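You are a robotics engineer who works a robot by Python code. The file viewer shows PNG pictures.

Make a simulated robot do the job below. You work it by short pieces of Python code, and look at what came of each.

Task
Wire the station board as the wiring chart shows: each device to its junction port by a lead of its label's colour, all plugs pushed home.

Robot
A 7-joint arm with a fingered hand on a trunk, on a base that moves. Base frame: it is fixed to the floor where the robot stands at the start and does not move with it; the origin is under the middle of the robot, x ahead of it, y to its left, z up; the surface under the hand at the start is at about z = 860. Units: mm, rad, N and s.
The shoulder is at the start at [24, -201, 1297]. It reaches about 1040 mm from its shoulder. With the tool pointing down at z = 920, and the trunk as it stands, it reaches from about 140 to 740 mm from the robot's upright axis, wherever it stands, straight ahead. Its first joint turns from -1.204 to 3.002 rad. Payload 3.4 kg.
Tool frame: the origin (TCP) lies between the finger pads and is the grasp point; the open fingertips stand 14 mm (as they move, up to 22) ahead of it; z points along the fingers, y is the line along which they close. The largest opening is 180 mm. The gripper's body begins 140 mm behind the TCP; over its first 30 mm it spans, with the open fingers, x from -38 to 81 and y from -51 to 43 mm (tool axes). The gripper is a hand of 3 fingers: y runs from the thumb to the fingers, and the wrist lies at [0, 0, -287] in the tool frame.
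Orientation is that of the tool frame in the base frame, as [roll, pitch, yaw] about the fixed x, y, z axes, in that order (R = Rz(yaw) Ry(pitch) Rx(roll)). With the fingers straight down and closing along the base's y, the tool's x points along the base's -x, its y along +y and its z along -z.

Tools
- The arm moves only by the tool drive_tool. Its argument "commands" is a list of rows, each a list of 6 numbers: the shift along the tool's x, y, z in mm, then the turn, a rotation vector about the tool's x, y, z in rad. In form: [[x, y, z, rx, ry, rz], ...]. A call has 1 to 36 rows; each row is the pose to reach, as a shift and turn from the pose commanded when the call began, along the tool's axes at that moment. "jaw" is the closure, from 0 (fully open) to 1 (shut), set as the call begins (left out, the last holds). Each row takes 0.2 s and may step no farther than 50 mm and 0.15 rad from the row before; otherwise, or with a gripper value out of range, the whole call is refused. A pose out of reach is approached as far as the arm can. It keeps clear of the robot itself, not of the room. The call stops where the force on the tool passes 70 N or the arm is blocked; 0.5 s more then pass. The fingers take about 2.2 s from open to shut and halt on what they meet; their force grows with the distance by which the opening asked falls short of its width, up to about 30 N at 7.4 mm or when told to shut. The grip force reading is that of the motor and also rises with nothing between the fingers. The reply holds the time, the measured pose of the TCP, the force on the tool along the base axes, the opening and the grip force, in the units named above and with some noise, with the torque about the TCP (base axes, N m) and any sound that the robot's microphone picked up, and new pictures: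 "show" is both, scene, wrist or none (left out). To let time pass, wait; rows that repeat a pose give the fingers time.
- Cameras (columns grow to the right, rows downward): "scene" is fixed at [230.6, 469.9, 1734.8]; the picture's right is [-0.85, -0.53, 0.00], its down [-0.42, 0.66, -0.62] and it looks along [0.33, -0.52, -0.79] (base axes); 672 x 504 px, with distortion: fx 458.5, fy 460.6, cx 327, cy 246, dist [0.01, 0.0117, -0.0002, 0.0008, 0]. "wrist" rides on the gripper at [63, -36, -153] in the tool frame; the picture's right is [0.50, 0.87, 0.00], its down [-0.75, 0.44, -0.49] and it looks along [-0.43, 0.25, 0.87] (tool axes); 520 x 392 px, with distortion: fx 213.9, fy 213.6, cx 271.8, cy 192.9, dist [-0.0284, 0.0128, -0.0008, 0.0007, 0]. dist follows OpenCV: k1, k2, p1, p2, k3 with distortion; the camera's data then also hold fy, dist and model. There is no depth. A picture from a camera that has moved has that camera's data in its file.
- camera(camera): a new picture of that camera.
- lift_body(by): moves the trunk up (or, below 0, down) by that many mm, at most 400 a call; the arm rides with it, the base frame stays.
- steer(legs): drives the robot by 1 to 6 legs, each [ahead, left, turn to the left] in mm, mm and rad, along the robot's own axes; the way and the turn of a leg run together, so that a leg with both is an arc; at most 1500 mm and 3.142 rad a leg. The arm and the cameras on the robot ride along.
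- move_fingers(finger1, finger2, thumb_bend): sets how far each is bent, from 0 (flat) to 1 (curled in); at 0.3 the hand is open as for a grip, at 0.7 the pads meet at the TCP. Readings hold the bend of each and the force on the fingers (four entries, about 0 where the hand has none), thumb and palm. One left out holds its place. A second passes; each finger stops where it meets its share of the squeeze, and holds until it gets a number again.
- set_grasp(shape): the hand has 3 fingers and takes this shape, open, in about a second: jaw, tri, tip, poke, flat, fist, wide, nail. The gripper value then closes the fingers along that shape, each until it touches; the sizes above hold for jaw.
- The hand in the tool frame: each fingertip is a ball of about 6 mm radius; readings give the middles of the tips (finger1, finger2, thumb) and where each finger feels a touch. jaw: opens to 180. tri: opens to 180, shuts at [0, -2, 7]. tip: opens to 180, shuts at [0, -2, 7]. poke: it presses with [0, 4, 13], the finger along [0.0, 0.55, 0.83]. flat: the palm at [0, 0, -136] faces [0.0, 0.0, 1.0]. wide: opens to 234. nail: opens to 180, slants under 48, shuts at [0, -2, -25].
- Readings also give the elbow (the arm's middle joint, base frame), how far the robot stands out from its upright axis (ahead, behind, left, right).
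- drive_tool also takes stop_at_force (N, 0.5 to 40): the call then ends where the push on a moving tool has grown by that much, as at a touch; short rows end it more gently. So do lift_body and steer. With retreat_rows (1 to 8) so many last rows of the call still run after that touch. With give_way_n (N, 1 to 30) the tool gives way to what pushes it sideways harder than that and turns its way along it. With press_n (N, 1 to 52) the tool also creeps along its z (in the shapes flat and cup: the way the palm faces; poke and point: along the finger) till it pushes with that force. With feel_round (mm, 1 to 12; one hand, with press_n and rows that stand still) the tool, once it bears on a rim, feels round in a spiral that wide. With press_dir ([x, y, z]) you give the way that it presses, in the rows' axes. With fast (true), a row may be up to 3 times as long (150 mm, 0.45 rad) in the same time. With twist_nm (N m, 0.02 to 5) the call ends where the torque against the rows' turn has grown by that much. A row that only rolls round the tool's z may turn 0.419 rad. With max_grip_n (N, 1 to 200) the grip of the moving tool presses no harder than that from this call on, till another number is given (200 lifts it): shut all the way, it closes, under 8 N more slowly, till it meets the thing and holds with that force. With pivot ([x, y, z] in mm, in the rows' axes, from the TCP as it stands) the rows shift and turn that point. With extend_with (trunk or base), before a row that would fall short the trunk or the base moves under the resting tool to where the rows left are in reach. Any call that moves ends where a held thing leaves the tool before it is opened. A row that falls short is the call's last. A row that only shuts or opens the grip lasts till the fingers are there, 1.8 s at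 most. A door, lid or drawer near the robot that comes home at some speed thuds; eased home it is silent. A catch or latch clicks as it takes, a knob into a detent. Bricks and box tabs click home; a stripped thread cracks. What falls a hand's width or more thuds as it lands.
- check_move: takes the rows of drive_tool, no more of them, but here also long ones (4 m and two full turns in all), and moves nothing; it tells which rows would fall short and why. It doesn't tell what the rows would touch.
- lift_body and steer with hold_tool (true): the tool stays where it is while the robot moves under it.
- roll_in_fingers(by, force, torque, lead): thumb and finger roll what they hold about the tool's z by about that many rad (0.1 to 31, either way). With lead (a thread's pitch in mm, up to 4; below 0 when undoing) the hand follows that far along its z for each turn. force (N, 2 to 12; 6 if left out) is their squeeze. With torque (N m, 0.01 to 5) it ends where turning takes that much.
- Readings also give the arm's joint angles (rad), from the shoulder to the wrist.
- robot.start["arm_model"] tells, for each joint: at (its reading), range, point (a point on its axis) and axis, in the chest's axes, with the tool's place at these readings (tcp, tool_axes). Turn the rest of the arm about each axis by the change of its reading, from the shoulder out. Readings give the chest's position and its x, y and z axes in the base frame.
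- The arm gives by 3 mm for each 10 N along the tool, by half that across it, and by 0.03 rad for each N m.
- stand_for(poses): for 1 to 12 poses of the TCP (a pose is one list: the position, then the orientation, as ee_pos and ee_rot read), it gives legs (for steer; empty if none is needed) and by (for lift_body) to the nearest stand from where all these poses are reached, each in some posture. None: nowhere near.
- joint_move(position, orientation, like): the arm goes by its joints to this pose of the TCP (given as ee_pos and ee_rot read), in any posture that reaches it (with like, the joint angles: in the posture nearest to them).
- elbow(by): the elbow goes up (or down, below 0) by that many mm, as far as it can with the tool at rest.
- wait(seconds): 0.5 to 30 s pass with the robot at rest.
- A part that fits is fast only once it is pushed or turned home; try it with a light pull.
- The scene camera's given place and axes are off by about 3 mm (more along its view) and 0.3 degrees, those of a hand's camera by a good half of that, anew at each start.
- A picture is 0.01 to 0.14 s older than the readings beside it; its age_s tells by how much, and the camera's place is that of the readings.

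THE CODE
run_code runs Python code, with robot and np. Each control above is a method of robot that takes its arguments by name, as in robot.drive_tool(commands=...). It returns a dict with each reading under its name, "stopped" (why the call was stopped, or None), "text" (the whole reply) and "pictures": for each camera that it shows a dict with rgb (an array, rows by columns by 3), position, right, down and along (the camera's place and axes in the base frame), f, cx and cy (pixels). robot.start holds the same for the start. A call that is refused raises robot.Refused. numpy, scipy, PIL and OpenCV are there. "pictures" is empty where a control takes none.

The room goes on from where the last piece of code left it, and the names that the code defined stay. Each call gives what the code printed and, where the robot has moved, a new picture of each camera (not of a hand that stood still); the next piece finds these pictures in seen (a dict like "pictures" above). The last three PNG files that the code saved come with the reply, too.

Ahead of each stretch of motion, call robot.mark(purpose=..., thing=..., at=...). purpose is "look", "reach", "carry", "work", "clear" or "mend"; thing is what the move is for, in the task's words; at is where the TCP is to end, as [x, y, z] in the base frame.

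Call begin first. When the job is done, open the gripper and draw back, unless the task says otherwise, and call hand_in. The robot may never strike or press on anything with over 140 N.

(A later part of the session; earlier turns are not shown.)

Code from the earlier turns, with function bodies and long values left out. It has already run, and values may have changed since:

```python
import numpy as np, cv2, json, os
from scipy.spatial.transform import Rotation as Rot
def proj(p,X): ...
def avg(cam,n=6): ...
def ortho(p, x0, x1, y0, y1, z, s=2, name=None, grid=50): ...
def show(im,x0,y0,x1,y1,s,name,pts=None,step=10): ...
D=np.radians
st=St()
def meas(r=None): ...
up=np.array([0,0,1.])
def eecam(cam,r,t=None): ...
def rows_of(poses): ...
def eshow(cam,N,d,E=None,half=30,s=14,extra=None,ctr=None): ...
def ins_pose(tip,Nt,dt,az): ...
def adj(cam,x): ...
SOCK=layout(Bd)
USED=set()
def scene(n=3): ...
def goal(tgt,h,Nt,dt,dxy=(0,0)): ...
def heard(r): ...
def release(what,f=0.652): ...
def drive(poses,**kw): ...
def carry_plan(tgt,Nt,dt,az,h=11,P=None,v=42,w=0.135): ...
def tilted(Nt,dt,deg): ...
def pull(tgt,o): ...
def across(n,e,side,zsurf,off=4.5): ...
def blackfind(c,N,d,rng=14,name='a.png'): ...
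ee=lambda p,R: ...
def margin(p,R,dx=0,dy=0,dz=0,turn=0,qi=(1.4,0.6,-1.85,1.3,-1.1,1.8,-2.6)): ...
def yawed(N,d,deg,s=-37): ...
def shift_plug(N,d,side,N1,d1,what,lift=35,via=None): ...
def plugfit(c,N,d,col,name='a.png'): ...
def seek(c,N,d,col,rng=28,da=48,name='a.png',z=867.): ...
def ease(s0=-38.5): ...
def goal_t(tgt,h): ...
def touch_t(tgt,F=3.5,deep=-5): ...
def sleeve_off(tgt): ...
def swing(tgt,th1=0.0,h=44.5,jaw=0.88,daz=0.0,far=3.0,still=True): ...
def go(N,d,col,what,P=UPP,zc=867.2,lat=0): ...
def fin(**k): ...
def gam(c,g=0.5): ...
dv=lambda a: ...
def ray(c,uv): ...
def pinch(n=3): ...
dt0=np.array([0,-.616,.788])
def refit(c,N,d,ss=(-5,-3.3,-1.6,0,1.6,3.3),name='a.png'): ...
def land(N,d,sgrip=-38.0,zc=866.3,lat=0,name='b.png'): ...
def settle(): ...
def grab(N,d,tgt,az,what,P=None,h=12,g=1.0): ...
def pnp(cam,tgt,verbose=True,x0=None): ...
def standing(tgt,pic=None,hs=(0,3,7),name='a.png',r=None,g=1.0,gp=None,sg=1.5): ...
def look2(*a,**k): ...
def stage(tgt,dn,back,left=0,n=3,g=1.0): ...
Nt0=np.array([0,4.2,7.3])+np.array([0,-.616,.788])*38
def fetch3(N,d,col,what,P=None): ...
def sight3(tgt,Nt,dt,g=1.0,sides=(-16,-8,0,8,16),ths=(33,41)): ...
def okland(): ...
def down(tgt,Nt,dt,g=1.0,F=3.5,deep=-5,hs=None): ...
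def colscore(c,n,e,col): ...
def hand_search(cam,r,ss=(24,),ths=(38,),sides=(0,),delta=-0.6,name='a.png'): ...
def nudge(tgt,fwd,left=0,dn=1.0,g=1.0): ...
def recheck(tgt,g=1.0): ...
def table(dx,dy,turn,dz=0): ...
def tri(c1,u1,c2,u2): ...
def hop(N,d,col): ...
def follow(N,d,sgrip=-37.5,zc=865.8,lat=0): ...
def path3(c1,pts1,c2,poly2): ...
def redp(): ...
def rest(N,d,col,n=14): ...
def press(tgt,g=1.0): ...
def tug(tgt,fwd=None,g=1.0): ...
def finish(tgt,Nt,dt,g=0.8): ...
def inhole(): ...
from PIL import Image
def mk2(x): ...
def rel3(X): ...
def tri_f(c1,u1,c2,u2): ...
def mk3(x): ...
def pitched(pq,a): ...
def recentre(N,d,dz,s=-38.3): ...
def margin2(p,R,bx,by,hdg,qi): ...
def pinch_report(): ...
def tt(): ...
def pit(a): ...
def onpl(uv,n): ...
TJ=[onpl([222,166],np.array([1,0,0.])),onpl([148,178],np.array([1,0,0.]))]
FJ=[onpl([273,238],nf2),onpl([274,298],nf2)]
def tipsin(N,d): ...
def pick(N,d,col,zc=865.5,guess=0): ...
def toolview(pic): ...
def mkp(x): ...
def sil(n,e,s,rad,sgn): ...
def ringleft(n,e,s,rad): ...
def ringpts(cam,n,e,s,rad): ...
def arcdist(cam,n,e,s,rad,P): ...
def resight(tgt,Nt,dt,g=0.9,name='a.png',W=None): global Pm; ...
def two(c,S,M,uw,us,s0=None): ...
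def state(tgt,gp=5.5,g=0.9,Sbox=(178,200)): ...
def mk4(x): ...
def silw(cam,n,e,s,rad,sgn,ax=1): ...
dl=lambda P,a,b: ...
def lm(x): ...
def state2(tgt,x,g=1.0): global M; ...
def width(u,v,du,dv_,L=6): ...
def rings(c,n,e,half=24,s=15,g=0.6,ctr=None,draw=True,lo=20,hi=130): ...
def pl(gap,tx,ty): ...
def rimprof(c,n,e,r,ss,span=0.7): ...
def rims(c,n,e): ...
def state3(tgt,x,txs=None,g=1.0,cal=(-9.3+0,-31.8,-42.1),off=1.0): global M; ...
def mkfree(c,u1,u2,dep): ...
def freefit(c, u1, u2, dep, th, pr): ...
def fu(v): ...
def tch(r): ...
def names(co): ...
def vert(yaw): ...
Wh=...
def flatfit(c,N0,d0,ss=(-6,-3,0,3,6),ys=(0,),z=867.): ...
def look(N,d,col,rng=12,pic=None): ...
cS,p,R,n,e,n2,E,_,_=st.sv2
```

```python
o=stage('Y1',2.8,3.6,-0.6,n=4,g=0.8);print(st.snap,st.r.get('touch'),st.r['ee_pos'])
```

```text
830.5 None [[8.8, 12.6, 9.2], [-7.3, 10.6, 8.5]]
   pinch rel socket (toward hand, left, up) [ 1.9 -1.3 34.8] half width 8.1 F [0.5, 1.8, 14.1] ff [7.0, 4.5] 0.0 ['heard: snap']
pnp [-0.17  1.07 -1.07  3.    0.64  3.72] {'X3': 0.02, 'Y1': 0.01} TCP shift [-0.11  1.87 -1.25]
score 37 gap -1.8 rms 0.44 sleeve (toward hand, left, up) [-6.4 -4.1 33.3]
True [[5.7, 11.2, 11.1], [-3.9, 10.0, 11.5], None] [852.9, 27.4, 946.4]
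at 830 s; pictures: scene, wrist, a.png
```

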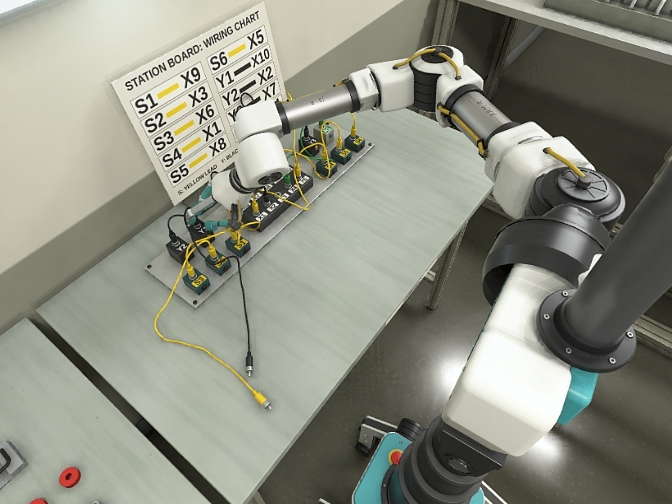

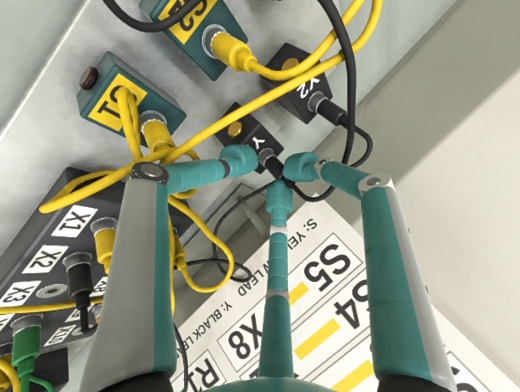

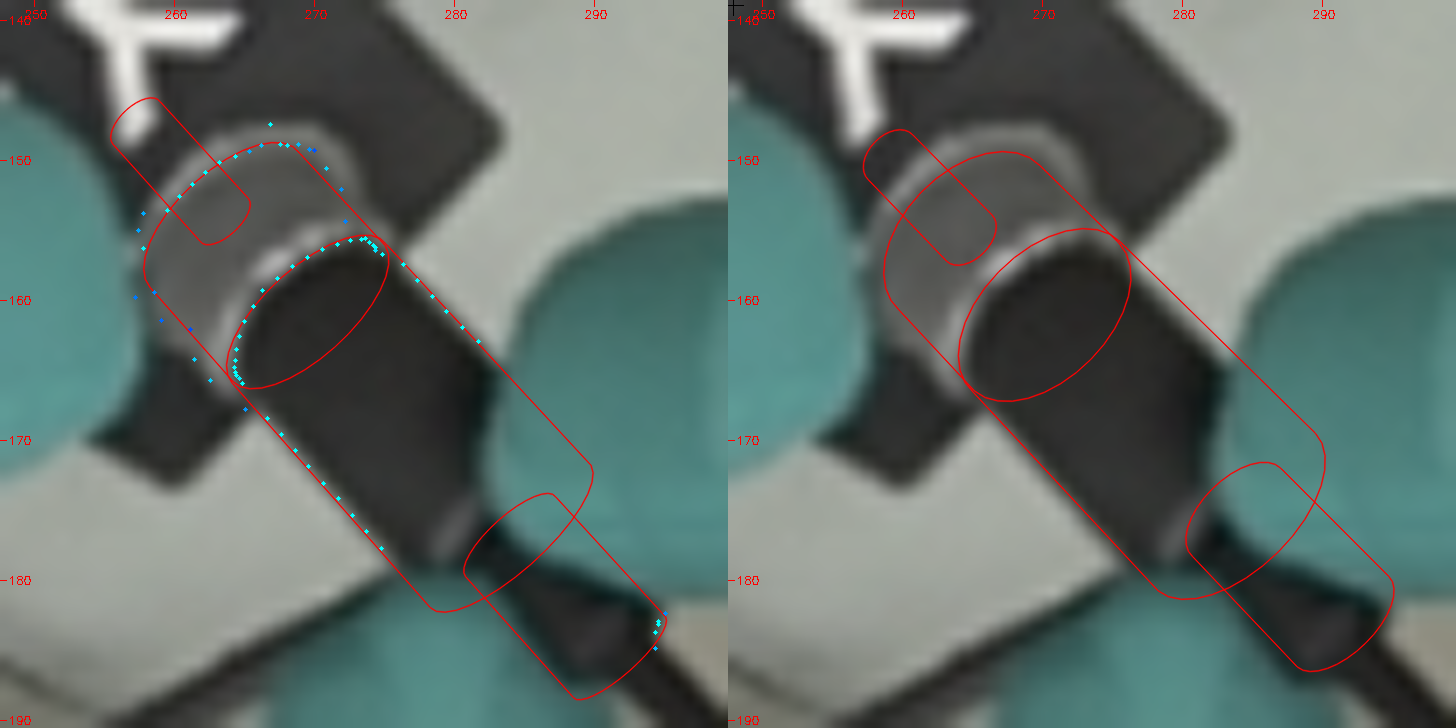

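```python
gp=tug('Y1',g=0.8);print(gp,st.r['force'],st.r['ee_pos'],heard(st.r))
S=scene(2);NB,dB=seek(S,np.array([565,235,867.]),dv(-77),'k',rng=25,da=40,name=None)
Image.fromarray(ortho(S,400,950,-350,350,866,s=2)).save('b.png')
```

```text
pinch rel socket (toward hand, left, up) [ 1.8 -1.6 37.1] half width 8.9 F [-1.9, 1.2, -1.6] ff [2.3, 1.0] 0.1 []
no rings
score 38 gap -1.4 rms 0.33 sleeve (toward hand, left, up) [-2.8 -3.4 34.3]
-1.4444803937805366 [-1.9, 1.2, -1.6] [857.8, 27.4, 952.3] []
plug [560.1 242.1 867. ] yaw -51.1 match 34 rms 0.25 n=146 moved [-4.9  7.1]
at 832 s; pictures: scene, wrist, c.png, b.png
```

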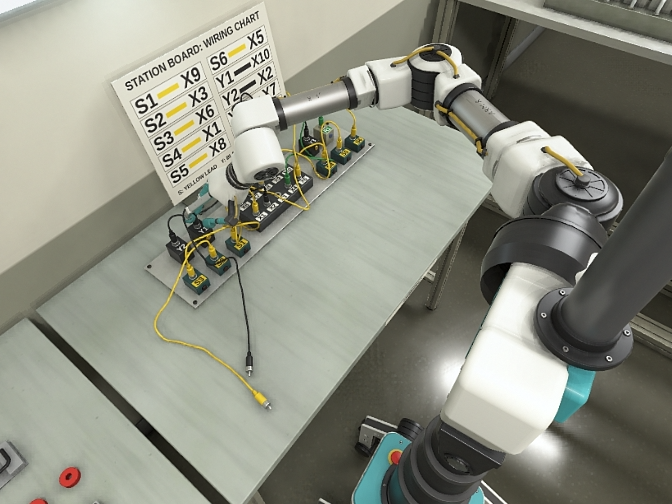

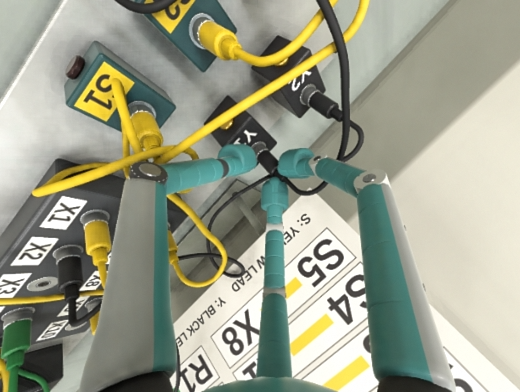

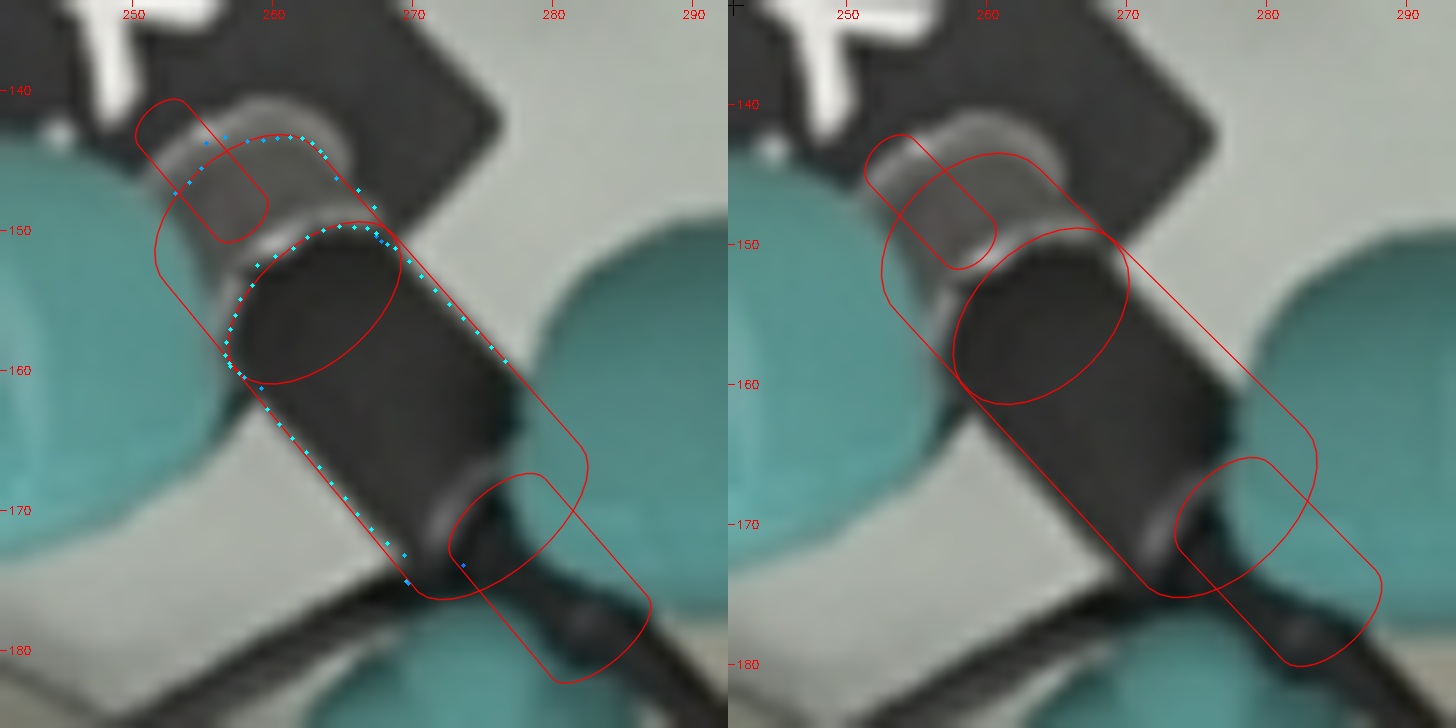

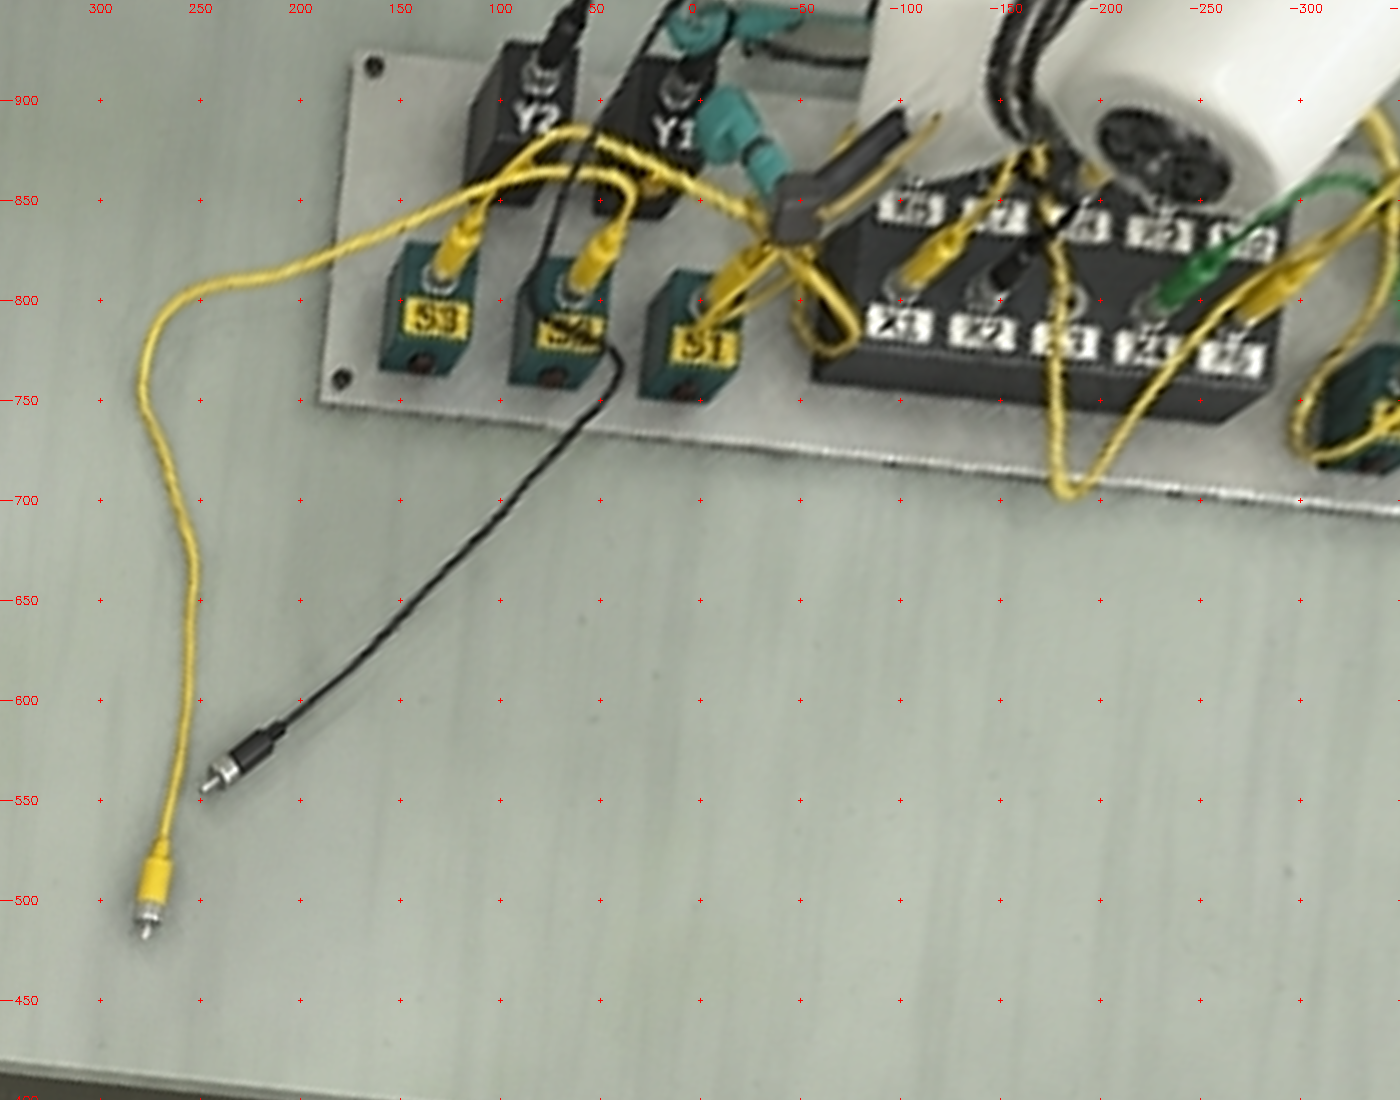

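```python
USED.add('Y1');st.col='k'
release('black plug in Y1',0.662)
N,d=fetch3(NB,dB,'k','second plug of the black lead, for X10',P=lambda p,pre:[p-st.R[:,2]*110+up*60,pre+[50,-30,150]])
if N is not None:
    c=st.cam;N,d=flatfit(c,N,d,ss=(-4,0,3));Image.fromarray(eshow(c,N,d,st.E,half=40,s=10)).save('a.png')
```

```text
open [[10.2, 6.9, 8.7], [-11.3, 8.9, 8.2], [-0.4, -21.8, 6.8]] [1.1, 0.2, 0.0, 0.1, 0.0, 0.0]
hover 837.6 None [601.9, 202.8, 900.4] [0.6, 0.0, -0.2] q [1.168, 0.539, -1.524, 1.29, -0.946, 1.337, -1.723]
plug [557.3 241.  867. ] yaw -46.9 match 24 rms 0.28 n=90 moved [-2.9 -1.1]
plug [557.3 241.  867. ] yaw -46.9 score 84 rms 0.28 n=90 moved [-0. -0.] others [('84', -0.0), ('84', -0.0), ('83', 0.0), ('83', 0.0), ('44', -2.6)]
    [(66, [557.3, 241.0]), (66, [557.3, 241.0]), (66, [557.3, 241.0])] yaw -46.9
at 838 s; pictures: scene, wrist, a.png
```

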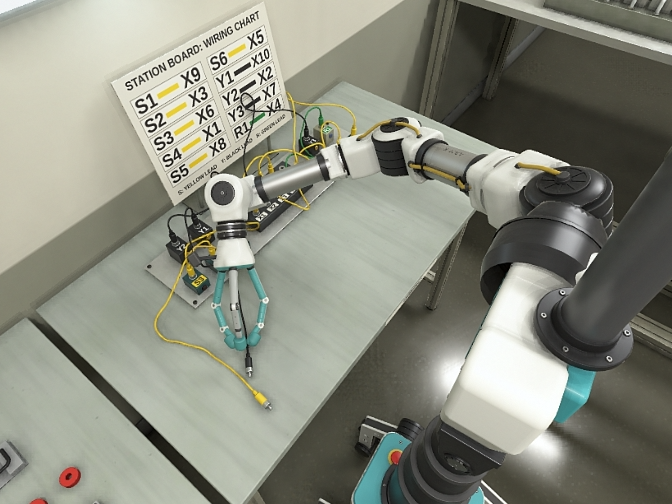

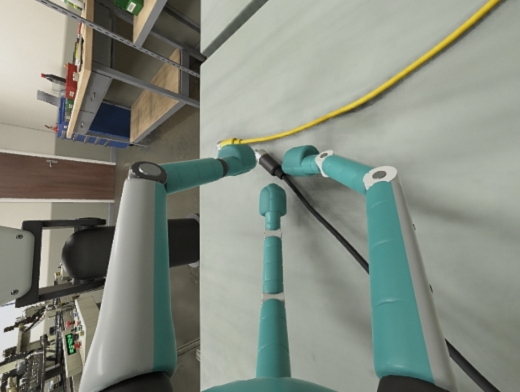

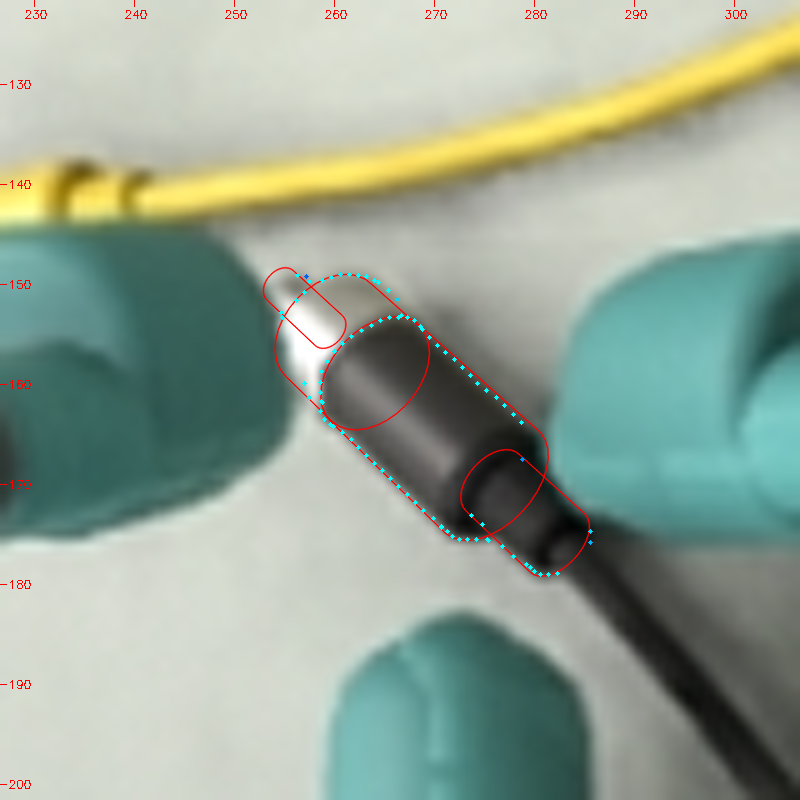

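```python
N,d,ok=pick(N,d,'k',zc=865.6)
W=avg('wrist',1);Image.fromarray(show(np.uint8(gam(W,0.7)['rgb']),232,132,304,204,11,None)).save('a.png')
```

```text
plug [557.3 241.  867. ] yaw -46.9 match 24 rms 0.27 n=88 moved [-0. -0.]
    [(65, [557.3, 241.0]), (65, [557.3, 241.0]), (60, [557.2, 240.9])] yaw -46.9
plug [557.3 241.1 867. ] yaw -47.0 match 24 rms 0.28 n=90 moved [-0.  0.]
    [(67, [557.3, 241.1]), (67, [557.3, 241.1]), (60, [557.2, 240.9])] yaw -47.0
at rest
landed 838.9
plug [556.5 243.8 867. ] yaw -46.9 match 27 rms 0.32 n=64 moved [-0.7  2.7]
    [(49, [558.6, 241.7]), (49, [558.6, 241.7]), (48, [558.5, 241.7])] yaw -46.9
   tips [[-38.0, 12.8, 0.0], [-38.7, -12.7, 0.3]] F 3.6 [1.6, 1.3]
   840.3 [0.68, 0.69, 0.63] [3.5, 2.7] [[9.8, 5.0, 6.5], [-7.1, 5.0, 7.3]] [[6.2, 6.1, 8.8], [-2.6, 5.3, 7.2], None] z [868.1 867.6] Fz 1.85
   842.0 [0.69, 0.68, 0.63] [5.1, 5.5] [[7.9, 5.8, 8.7], [-8.2, 4.7, 7.6]] [[3.5, 5.4, 8.5], [-3.8, 5.9, 8.4], None] z [866.4 867.9] Fz 0.24
hw 8.1 ok True
at 842 s; pictures: scene, wrist, a.png
```

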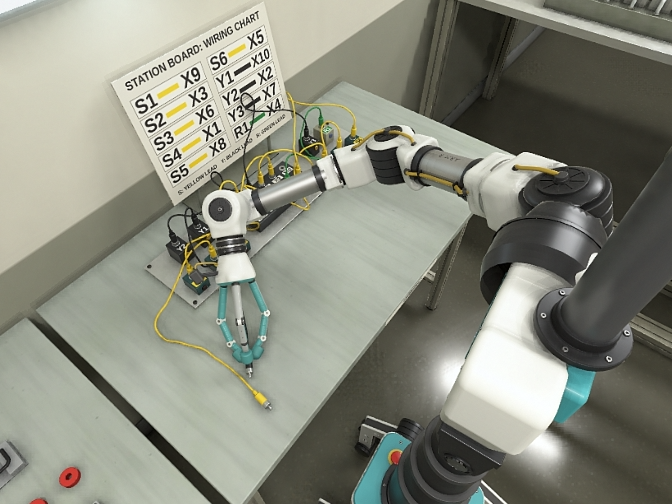

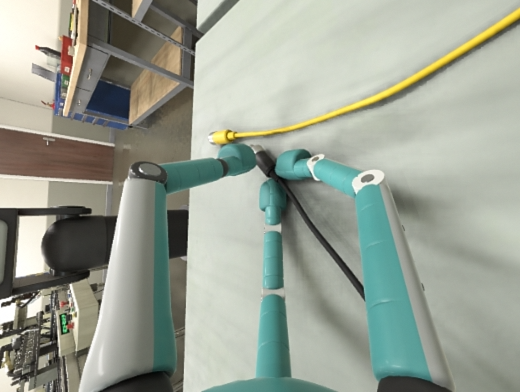

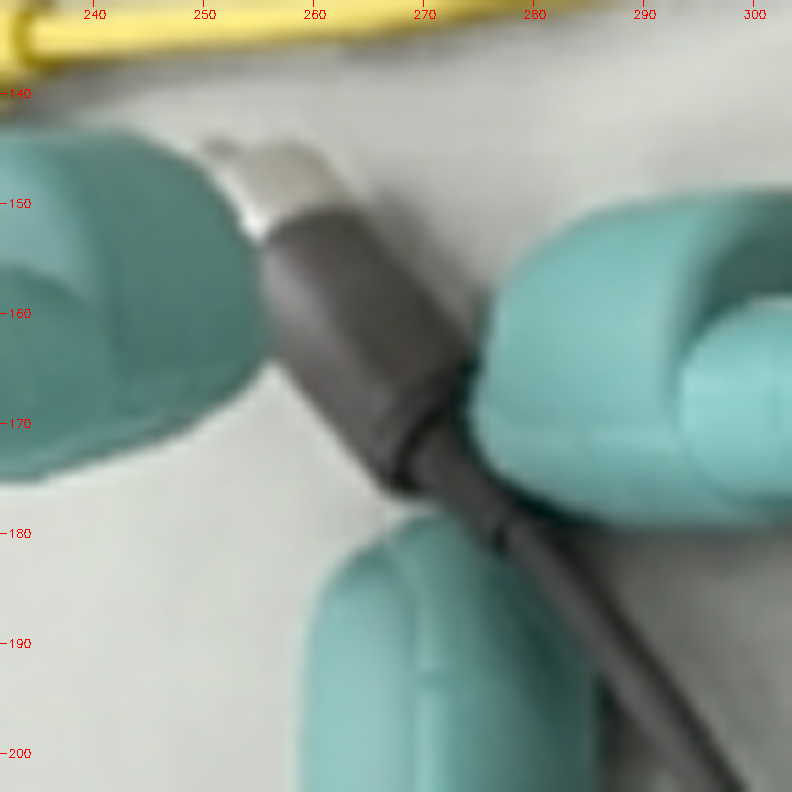

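```python
S2_=scene(4)
pts=lambda c:proj(c,[SOCK['X10']+up*k for k in (0,20,40,60,80,100,140)]+[SOCK['X3']+up*k for k in (0,20,40,60,80,100)])
Image.fromarray(np.hstack([show(np.uint8(gam(q,0.8)['rgb']),235,110,335,215,7,None,pts=pts(q)) for q in (S,S2_)])).save('a.png')
Image.fromarray(show(np.uint8(gam(Wh if False else cS,1.0)['rgb']),0,150,260,392,5,None,pts=pts(cS))).save('b.png')
for az in (10,24,35):
    ph,Rh=ins_pose(SOCK['X10']-up*10,Nt0,dt0,D(az));print(az,[(ph+Rh@x).round(0) for x in TJ+FJ+[f*[-1,1,1] for f in FJ]])
print({k:v.round(0) for k,v in SOCK.items()})
```

```text
10 [array([ 775., -236.,  935.]), array([ 727., -228.,  954.]), array([ 700., -152., 1043.]), array([ 704., -155., 1040.]), array([ 676., -290., 1043.]), array([ 680., -289., 1040.])]
24 [array([ 778., -224.,  935.]), array([ 734., -205.,  954.]), array([ 726., -125., 1043.]), array([ 729., -128., 1040.]), array([ 670., -252., 1043.]), array([ 674., -252., 1040.])]
35 [array([ 783., -216.,  935.]), array([ 744., -188.,  954.]), array([ 751., -108., 1043.]), array([ 753., -112., 1040.]), array([ 671., -222., 1043.]), array([ 675., -223., 1040.])]
{'X1': array([786., -80., 899.]), 'X6': array([842., -86., 899.]), 'X2': array([ 782., -120.,  899.]), 'X7': array([ 838., -126.,  899.]), 'X3': array([ 778., -160.,  899.]), 'X8': array([ 834., -165.,  899.]), 'X4': array([ 774., -199.,  899.]), 'X9': array([ 830., -205.,  899.]), 'X5': array([ 769., -239.,  899.]), 'X10': array([ 825., -245.,  899.]), 'S1': array([780.,  11., 895.]), 'S4': array([ 744., -327.,  895.]), 'S2': array([786.,  76., 895.]), 'S5': array([ 737., -392.,  895.]), 'S3': array([793., 141., 895.]), 'S6': array([ 730., -456.,  895.]), 'Y1': array([871.,  34., 911.]), 'Y2': array([878., 100., 911.]), 'Y3': array([ 828., -368.,  911.]),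 'R1': array([ 821., -434.,  911.])}
at 842 s; pictures: a.png, b.png
```

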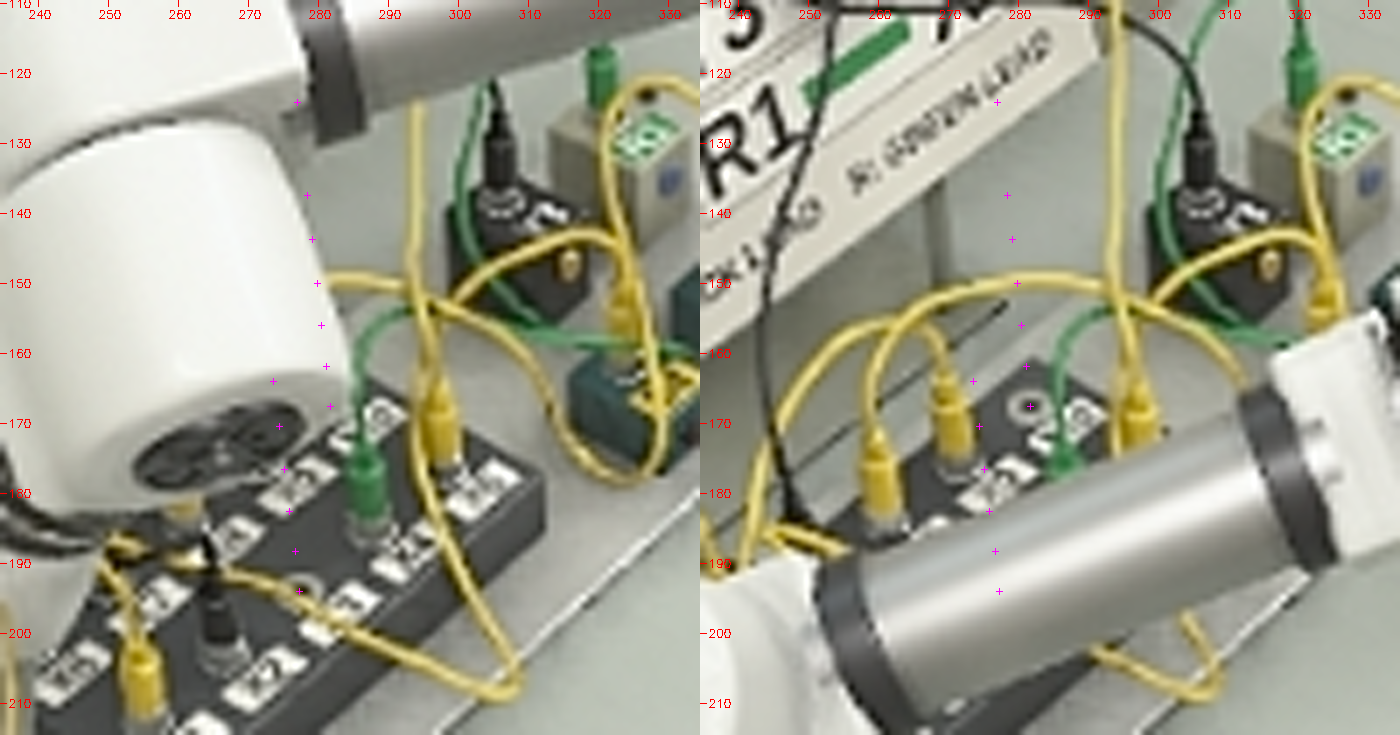

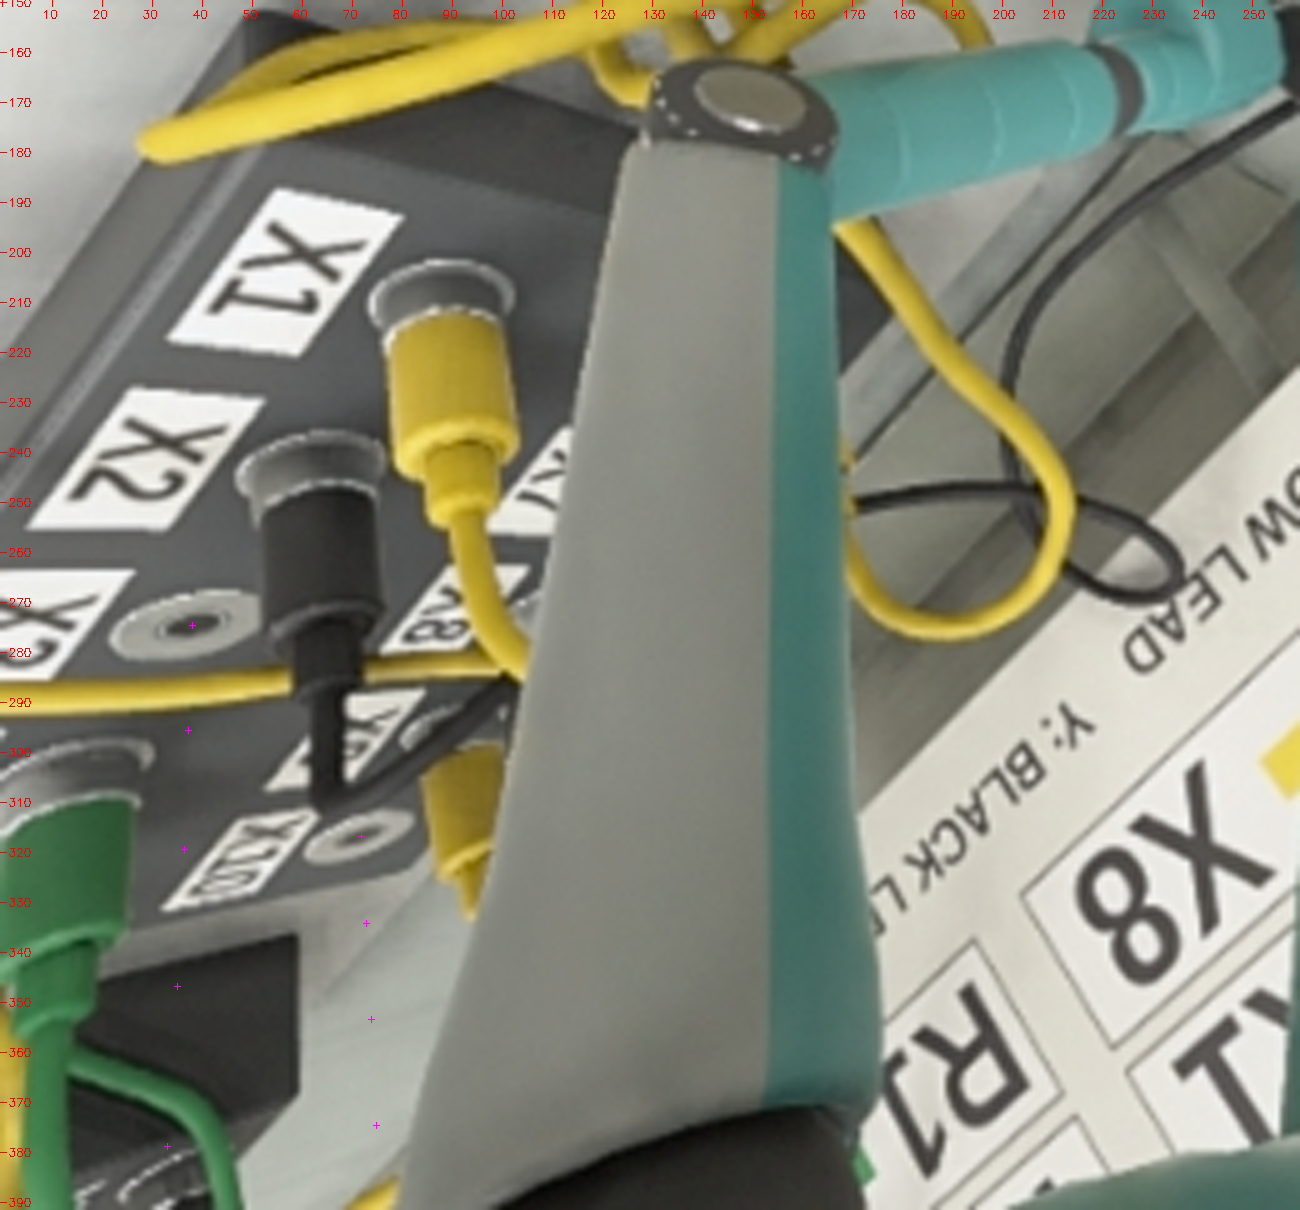

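```python
st.az=D(22);p,R=meas();T=np.array(st.r['fingertips'][:2]);Pm=T.mean(0);dt=R.T@d;Nt=Pm+dt*38.5;st.p,st.R=p,R
ps,ph,Rh=carry_plan('X10',Nt,dt,st.az,105,dict(via=[[620,175,965],[710,60,1085],[790,-110,1122]],last=(-10,32,22),fr=((0,.03,.8,1),(0,0,1,1)),v=38))
t=robot.check_move(commands=rows_of(ps+[(ph-up*60,Rh),(ph-up*125,Rh)]))['text'];print(t,len(ps))
if 'every row is in reach' in t:
    robot.mark(purpose='carry',thing='black plug into X10',at=[float(v) for v in ph-up*108])
    r=drive(ps,show='both');print(r['time'],r['stopped'],r['ee_pos'],r['finger forces'][:2],r['fingertips'][:2],r.get('touch'))
    W=avg('wrist',3);S=scene(3);c=adj(eecam(W,st.r),st.x0)
    Image.fromarray(show(np.uint8(gam(W,0.8)['rgb']),90,0,400,240,4,None,pts=proj(c,[SOCK['X10']+up*k for k in (0,20,40,60,80,100)]))).save('a.png')
    Image.fromarray(show(np.uint8(gam(S,0.8)['rgb']),225,90,345,215,8,None,pts=pts(S))).save('b.png')
```

```text
every row is in reach
fingertips at the last pose, as now bent (base frame): [[829.0, -235.0, 928.0], [823.0, -250.0, 928.0], [806.0, -235.0, 912.0]] 20
846.5 None [816.9, -240.3, 1057.7] [5.1, 4.9] [[8.7, 4.4, 8.4], [-7.9, 7.0, 8.3]] [[4.0, 5.4, 8.1], [-3.6, 6.4, 9.1], None]
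at 846 s; pictures: scene, wrist, a.png, b.png
```

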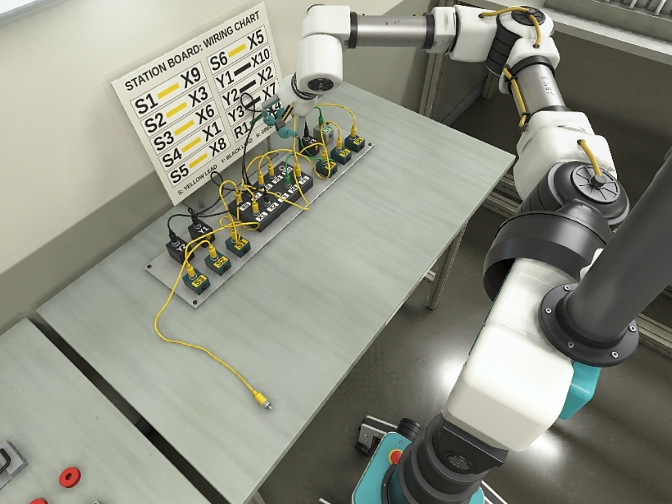

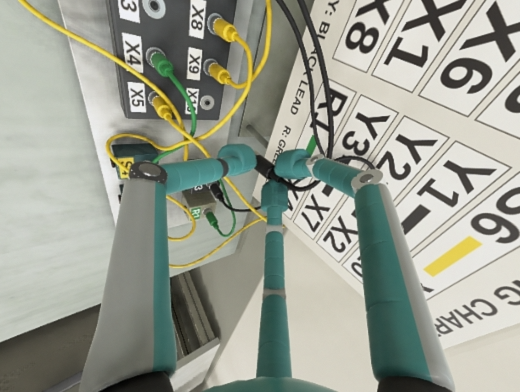

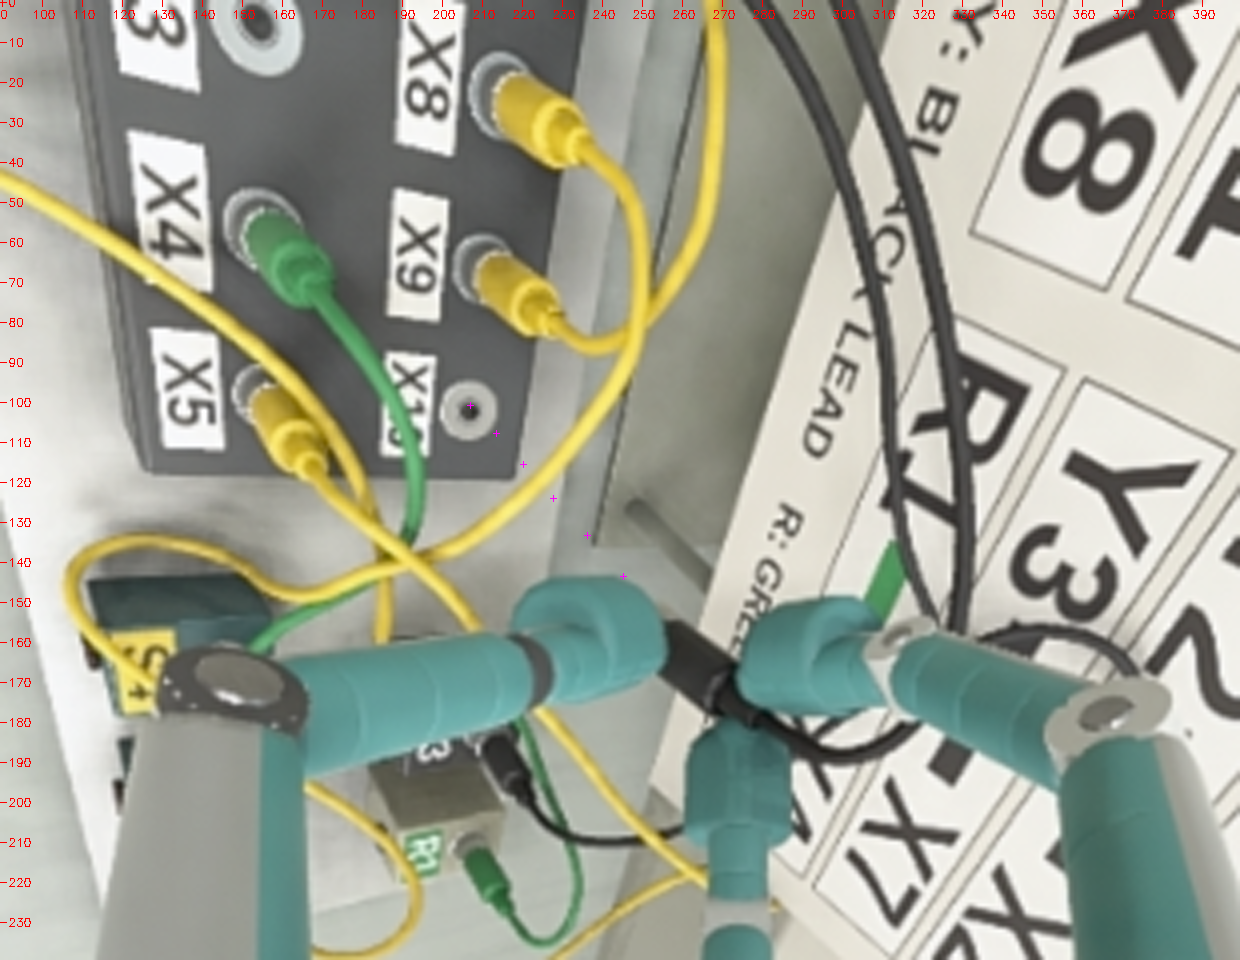

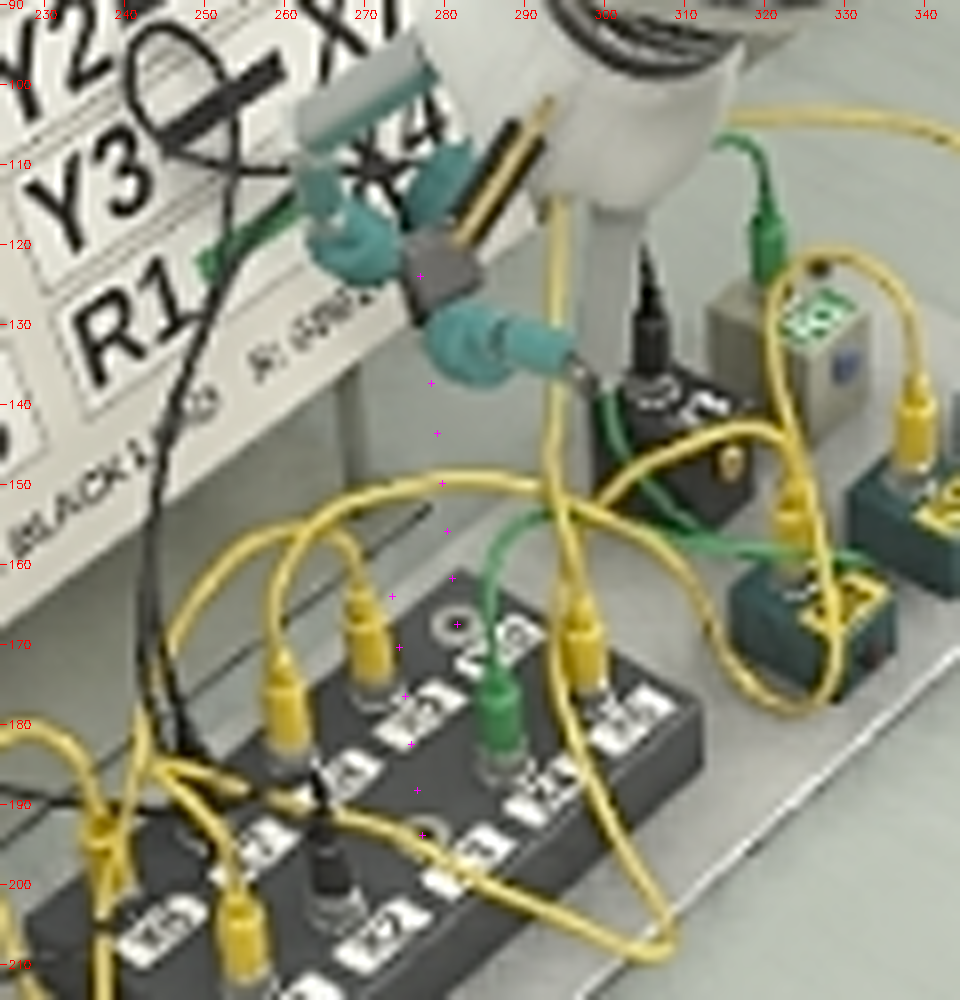

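```python
c,o,EE=pnp(eecam(W,st.r),'X10',x0=st.x0)
path3(c,[(248,52),(250,70),(247,90),(238,106),(231,114),(225,120),(212,131),(195,139),(178,145)],S,[(259,166),(260,160),(263,155),(270,151),(280,149.3),(290,150.3),(297,153),(305,157),(311,163)])
print('X9');path3(c,[(236,86),(246,84),(256,73),(265,58),(268,30)],S,[(268.5,160),(266,156.5),(262,155.3),(256,157),(250,163),(246,170)])
print('green');path3(c,[(176,84),(186,98),(192,112),(193,130)],S,[(286,170),(285.5,163),(287,157.5),(291,154),(296,153.5),(303,156)])
print('X5');path3(c,[(178,128),(195,142),(208,158),(228,182),(250,208)],S,[(297,160),(295,153),(293.5,145),(293.8,130),(294,115),(294,100)])
Nt,dt=mkp([40,-8,38.5,0,0.3]);Nt,dt=resight('X10',Nt,dt,g=0.9,W=W,name='c.png');print(rims(toolview(W),Nt,dt))
Image.fromarray(eshow(gam(toolview(W),0.7),Nt,dt,st.sv[6],half=26,s=14)).save('a.png')
```

```text
pnp [ 0.05  1.81 -0.71  3.85 -0.11  4.45] {'X10': 0.01} TCP shift [ 0.53  2.59 -1.1 ]
(248, 52) (array([ 812., -165., 1007.]), 0.0) [263. 155.]
(250, 70) (array([ 826., -181.,  989.]), 0.0) [263. 155.]
(247, 90) (array([ 830., -199.,  982.]), 0.2) [267. 152.]
(238, 106) (array([ 823., -214.,  981.]), 0.1) [272. 150.]
(231, 114) (array([ 817., -221.,  981.]), 0.3) [276. 150.]
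(225, 120) (array([ 812., -227.,  979.]), 0.2) [279. 149.]
(212, 131) (array([ 802., -241.,  974.]), 0.2) [286. 149.]
(195, 139) (array([ 788., -253.,  965.]), 0.0) [293. 151.]
(178, 145) (array([ 775., -267.,  949.]), 0.1) [301. 155.]
X9
(236, 86) (array([ 834., -206.,  954.]), 0.1) [268. 159.]
(246, 84) (array([ 837., -199.,  967.]), 0.1) [265. 156.]
(256, 73) (array([ 840., -186.,  978.]), 0.0) [261. 155.]
(265, 58) (array([ 848., -174.,  976.]), 0.0) [255. 158.]
(268, 30) (array([ 837., -153.,  989.]), 0.0) [252. 160.]
green
(176, 84) (array([ 771., -196.,  979.]), 0.0) [286. 163.]
(186, 98) (array([ 779., -208.,  974.]), 0.0) [286. 160.]
(192, 112) (array([ 784., -221.,  972.]), 0.1) [287. 157.]
(193, 130) (array([ 786., -242.,  966.]), 0.0) [292. 154.]
X5
(178, 128) (array([ 778., -252.,  942.]), 0.4) [297. 160.]
(195, 142) (array([ 791., -262.,  956.]), 0.1) [295. 152.]
(208, 158) (array([ 793., -262.,  987.]), 0.0) [293. 142.]
(228, 182) (array([ 815., -296.,  991.]), 0.2) [294. 130.]
(250, 208) (array([ 844., -342., 1002.]), 0.2) [294. 113.]
pnp [ 0.05  1.81 -0.71  3.85 -0.11  4.45] {'X10': 0.01} TCP shift [ 0.53  2.59 -1.1 ]
score 29 [ 38.9 -10.4  39.   -1.   -0. ] tip [ -1.7  -5.6 105. ] sleeve [  1.7   1.5 150.3]
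[-10.9 -32.2 -39. ]
at 846 s; pictures: c.png, a.png
```

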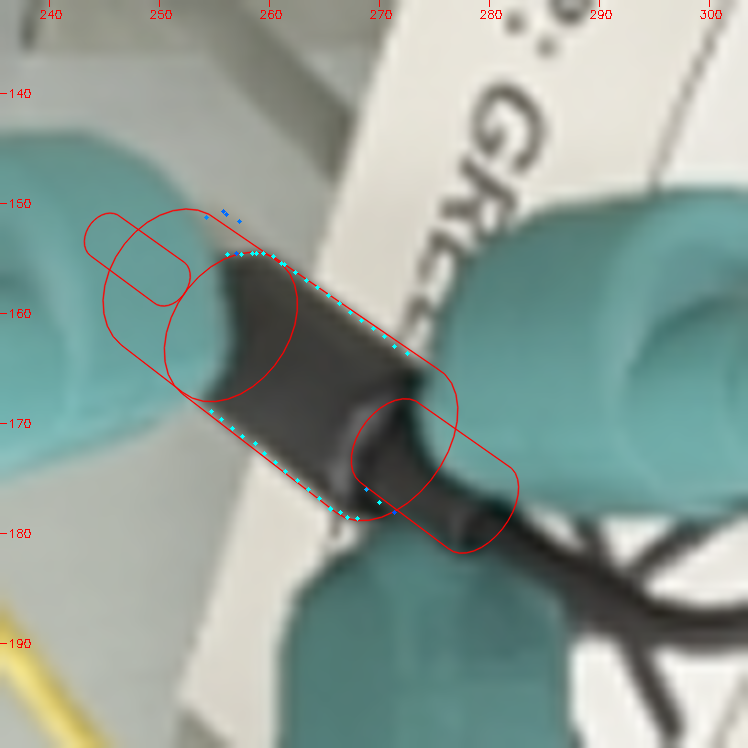

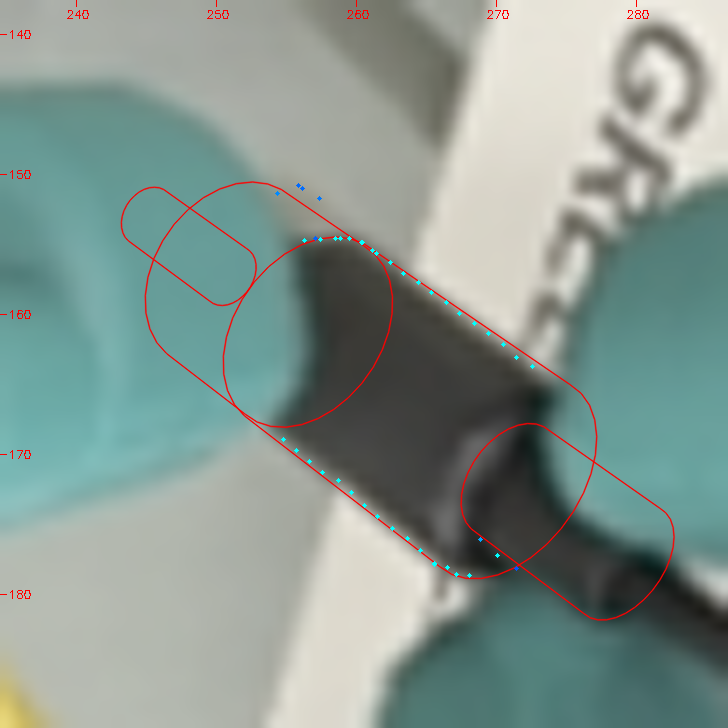

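```python
r=fin(thumb_bend=0.588)
W=avg('wrist',3);Nt,dt=resight('X10',Nt,dt,g=0.9,W=W,name='c.png');print(rims(toolview(W),Nt,dt))
pg,Rg=goal('X10',12,Nt,dt);print(pg,Rot.from_matrix(st.R.T@Rg).as_rotvec().round(2),[(pg-up*12+Rg@np.array(x)).round(0) for x in ((0,-31,7),(0,-57,-22),(0,-78,-72),(33,19,-23),(-33,19,-23))])
```

```text
847.3 [0.69, 0.68, 0.58] [5.0, 4.9] [[8.7, 4.4, 8.4], [-7.9, 7.0, 8.3]] [[4.2, 5.5, 8.4], [-4.4, 6.2, 8.4], None] z [1054.  1055.6] Fz -0.1
pnp [ 0.05  1.84 -0.72  3.93 -0.11  4.47] {'X10': 0.01} TCP shift [ 0.53  2.64 -1.12]
score 45 [38.8 -9.3 39.1 -1.2  0.1] tip [ -1.3  -4.7 104.8] sleeve [  1.7   1.7 150.3]
[ -9.1 -32.2 -38.8]
[ 814.75 -241.13  964.99] [-0.02 -0.    0.25] [array([ 800., -227.,  928.]), array([ 768., -207.,  935.]), array([ 726., -184.,  960.]), array([ 831., -218.,  988.]), array([ 795., -272.,  977.])]
at 847 s; pictures: scene, wrist, c.png
```

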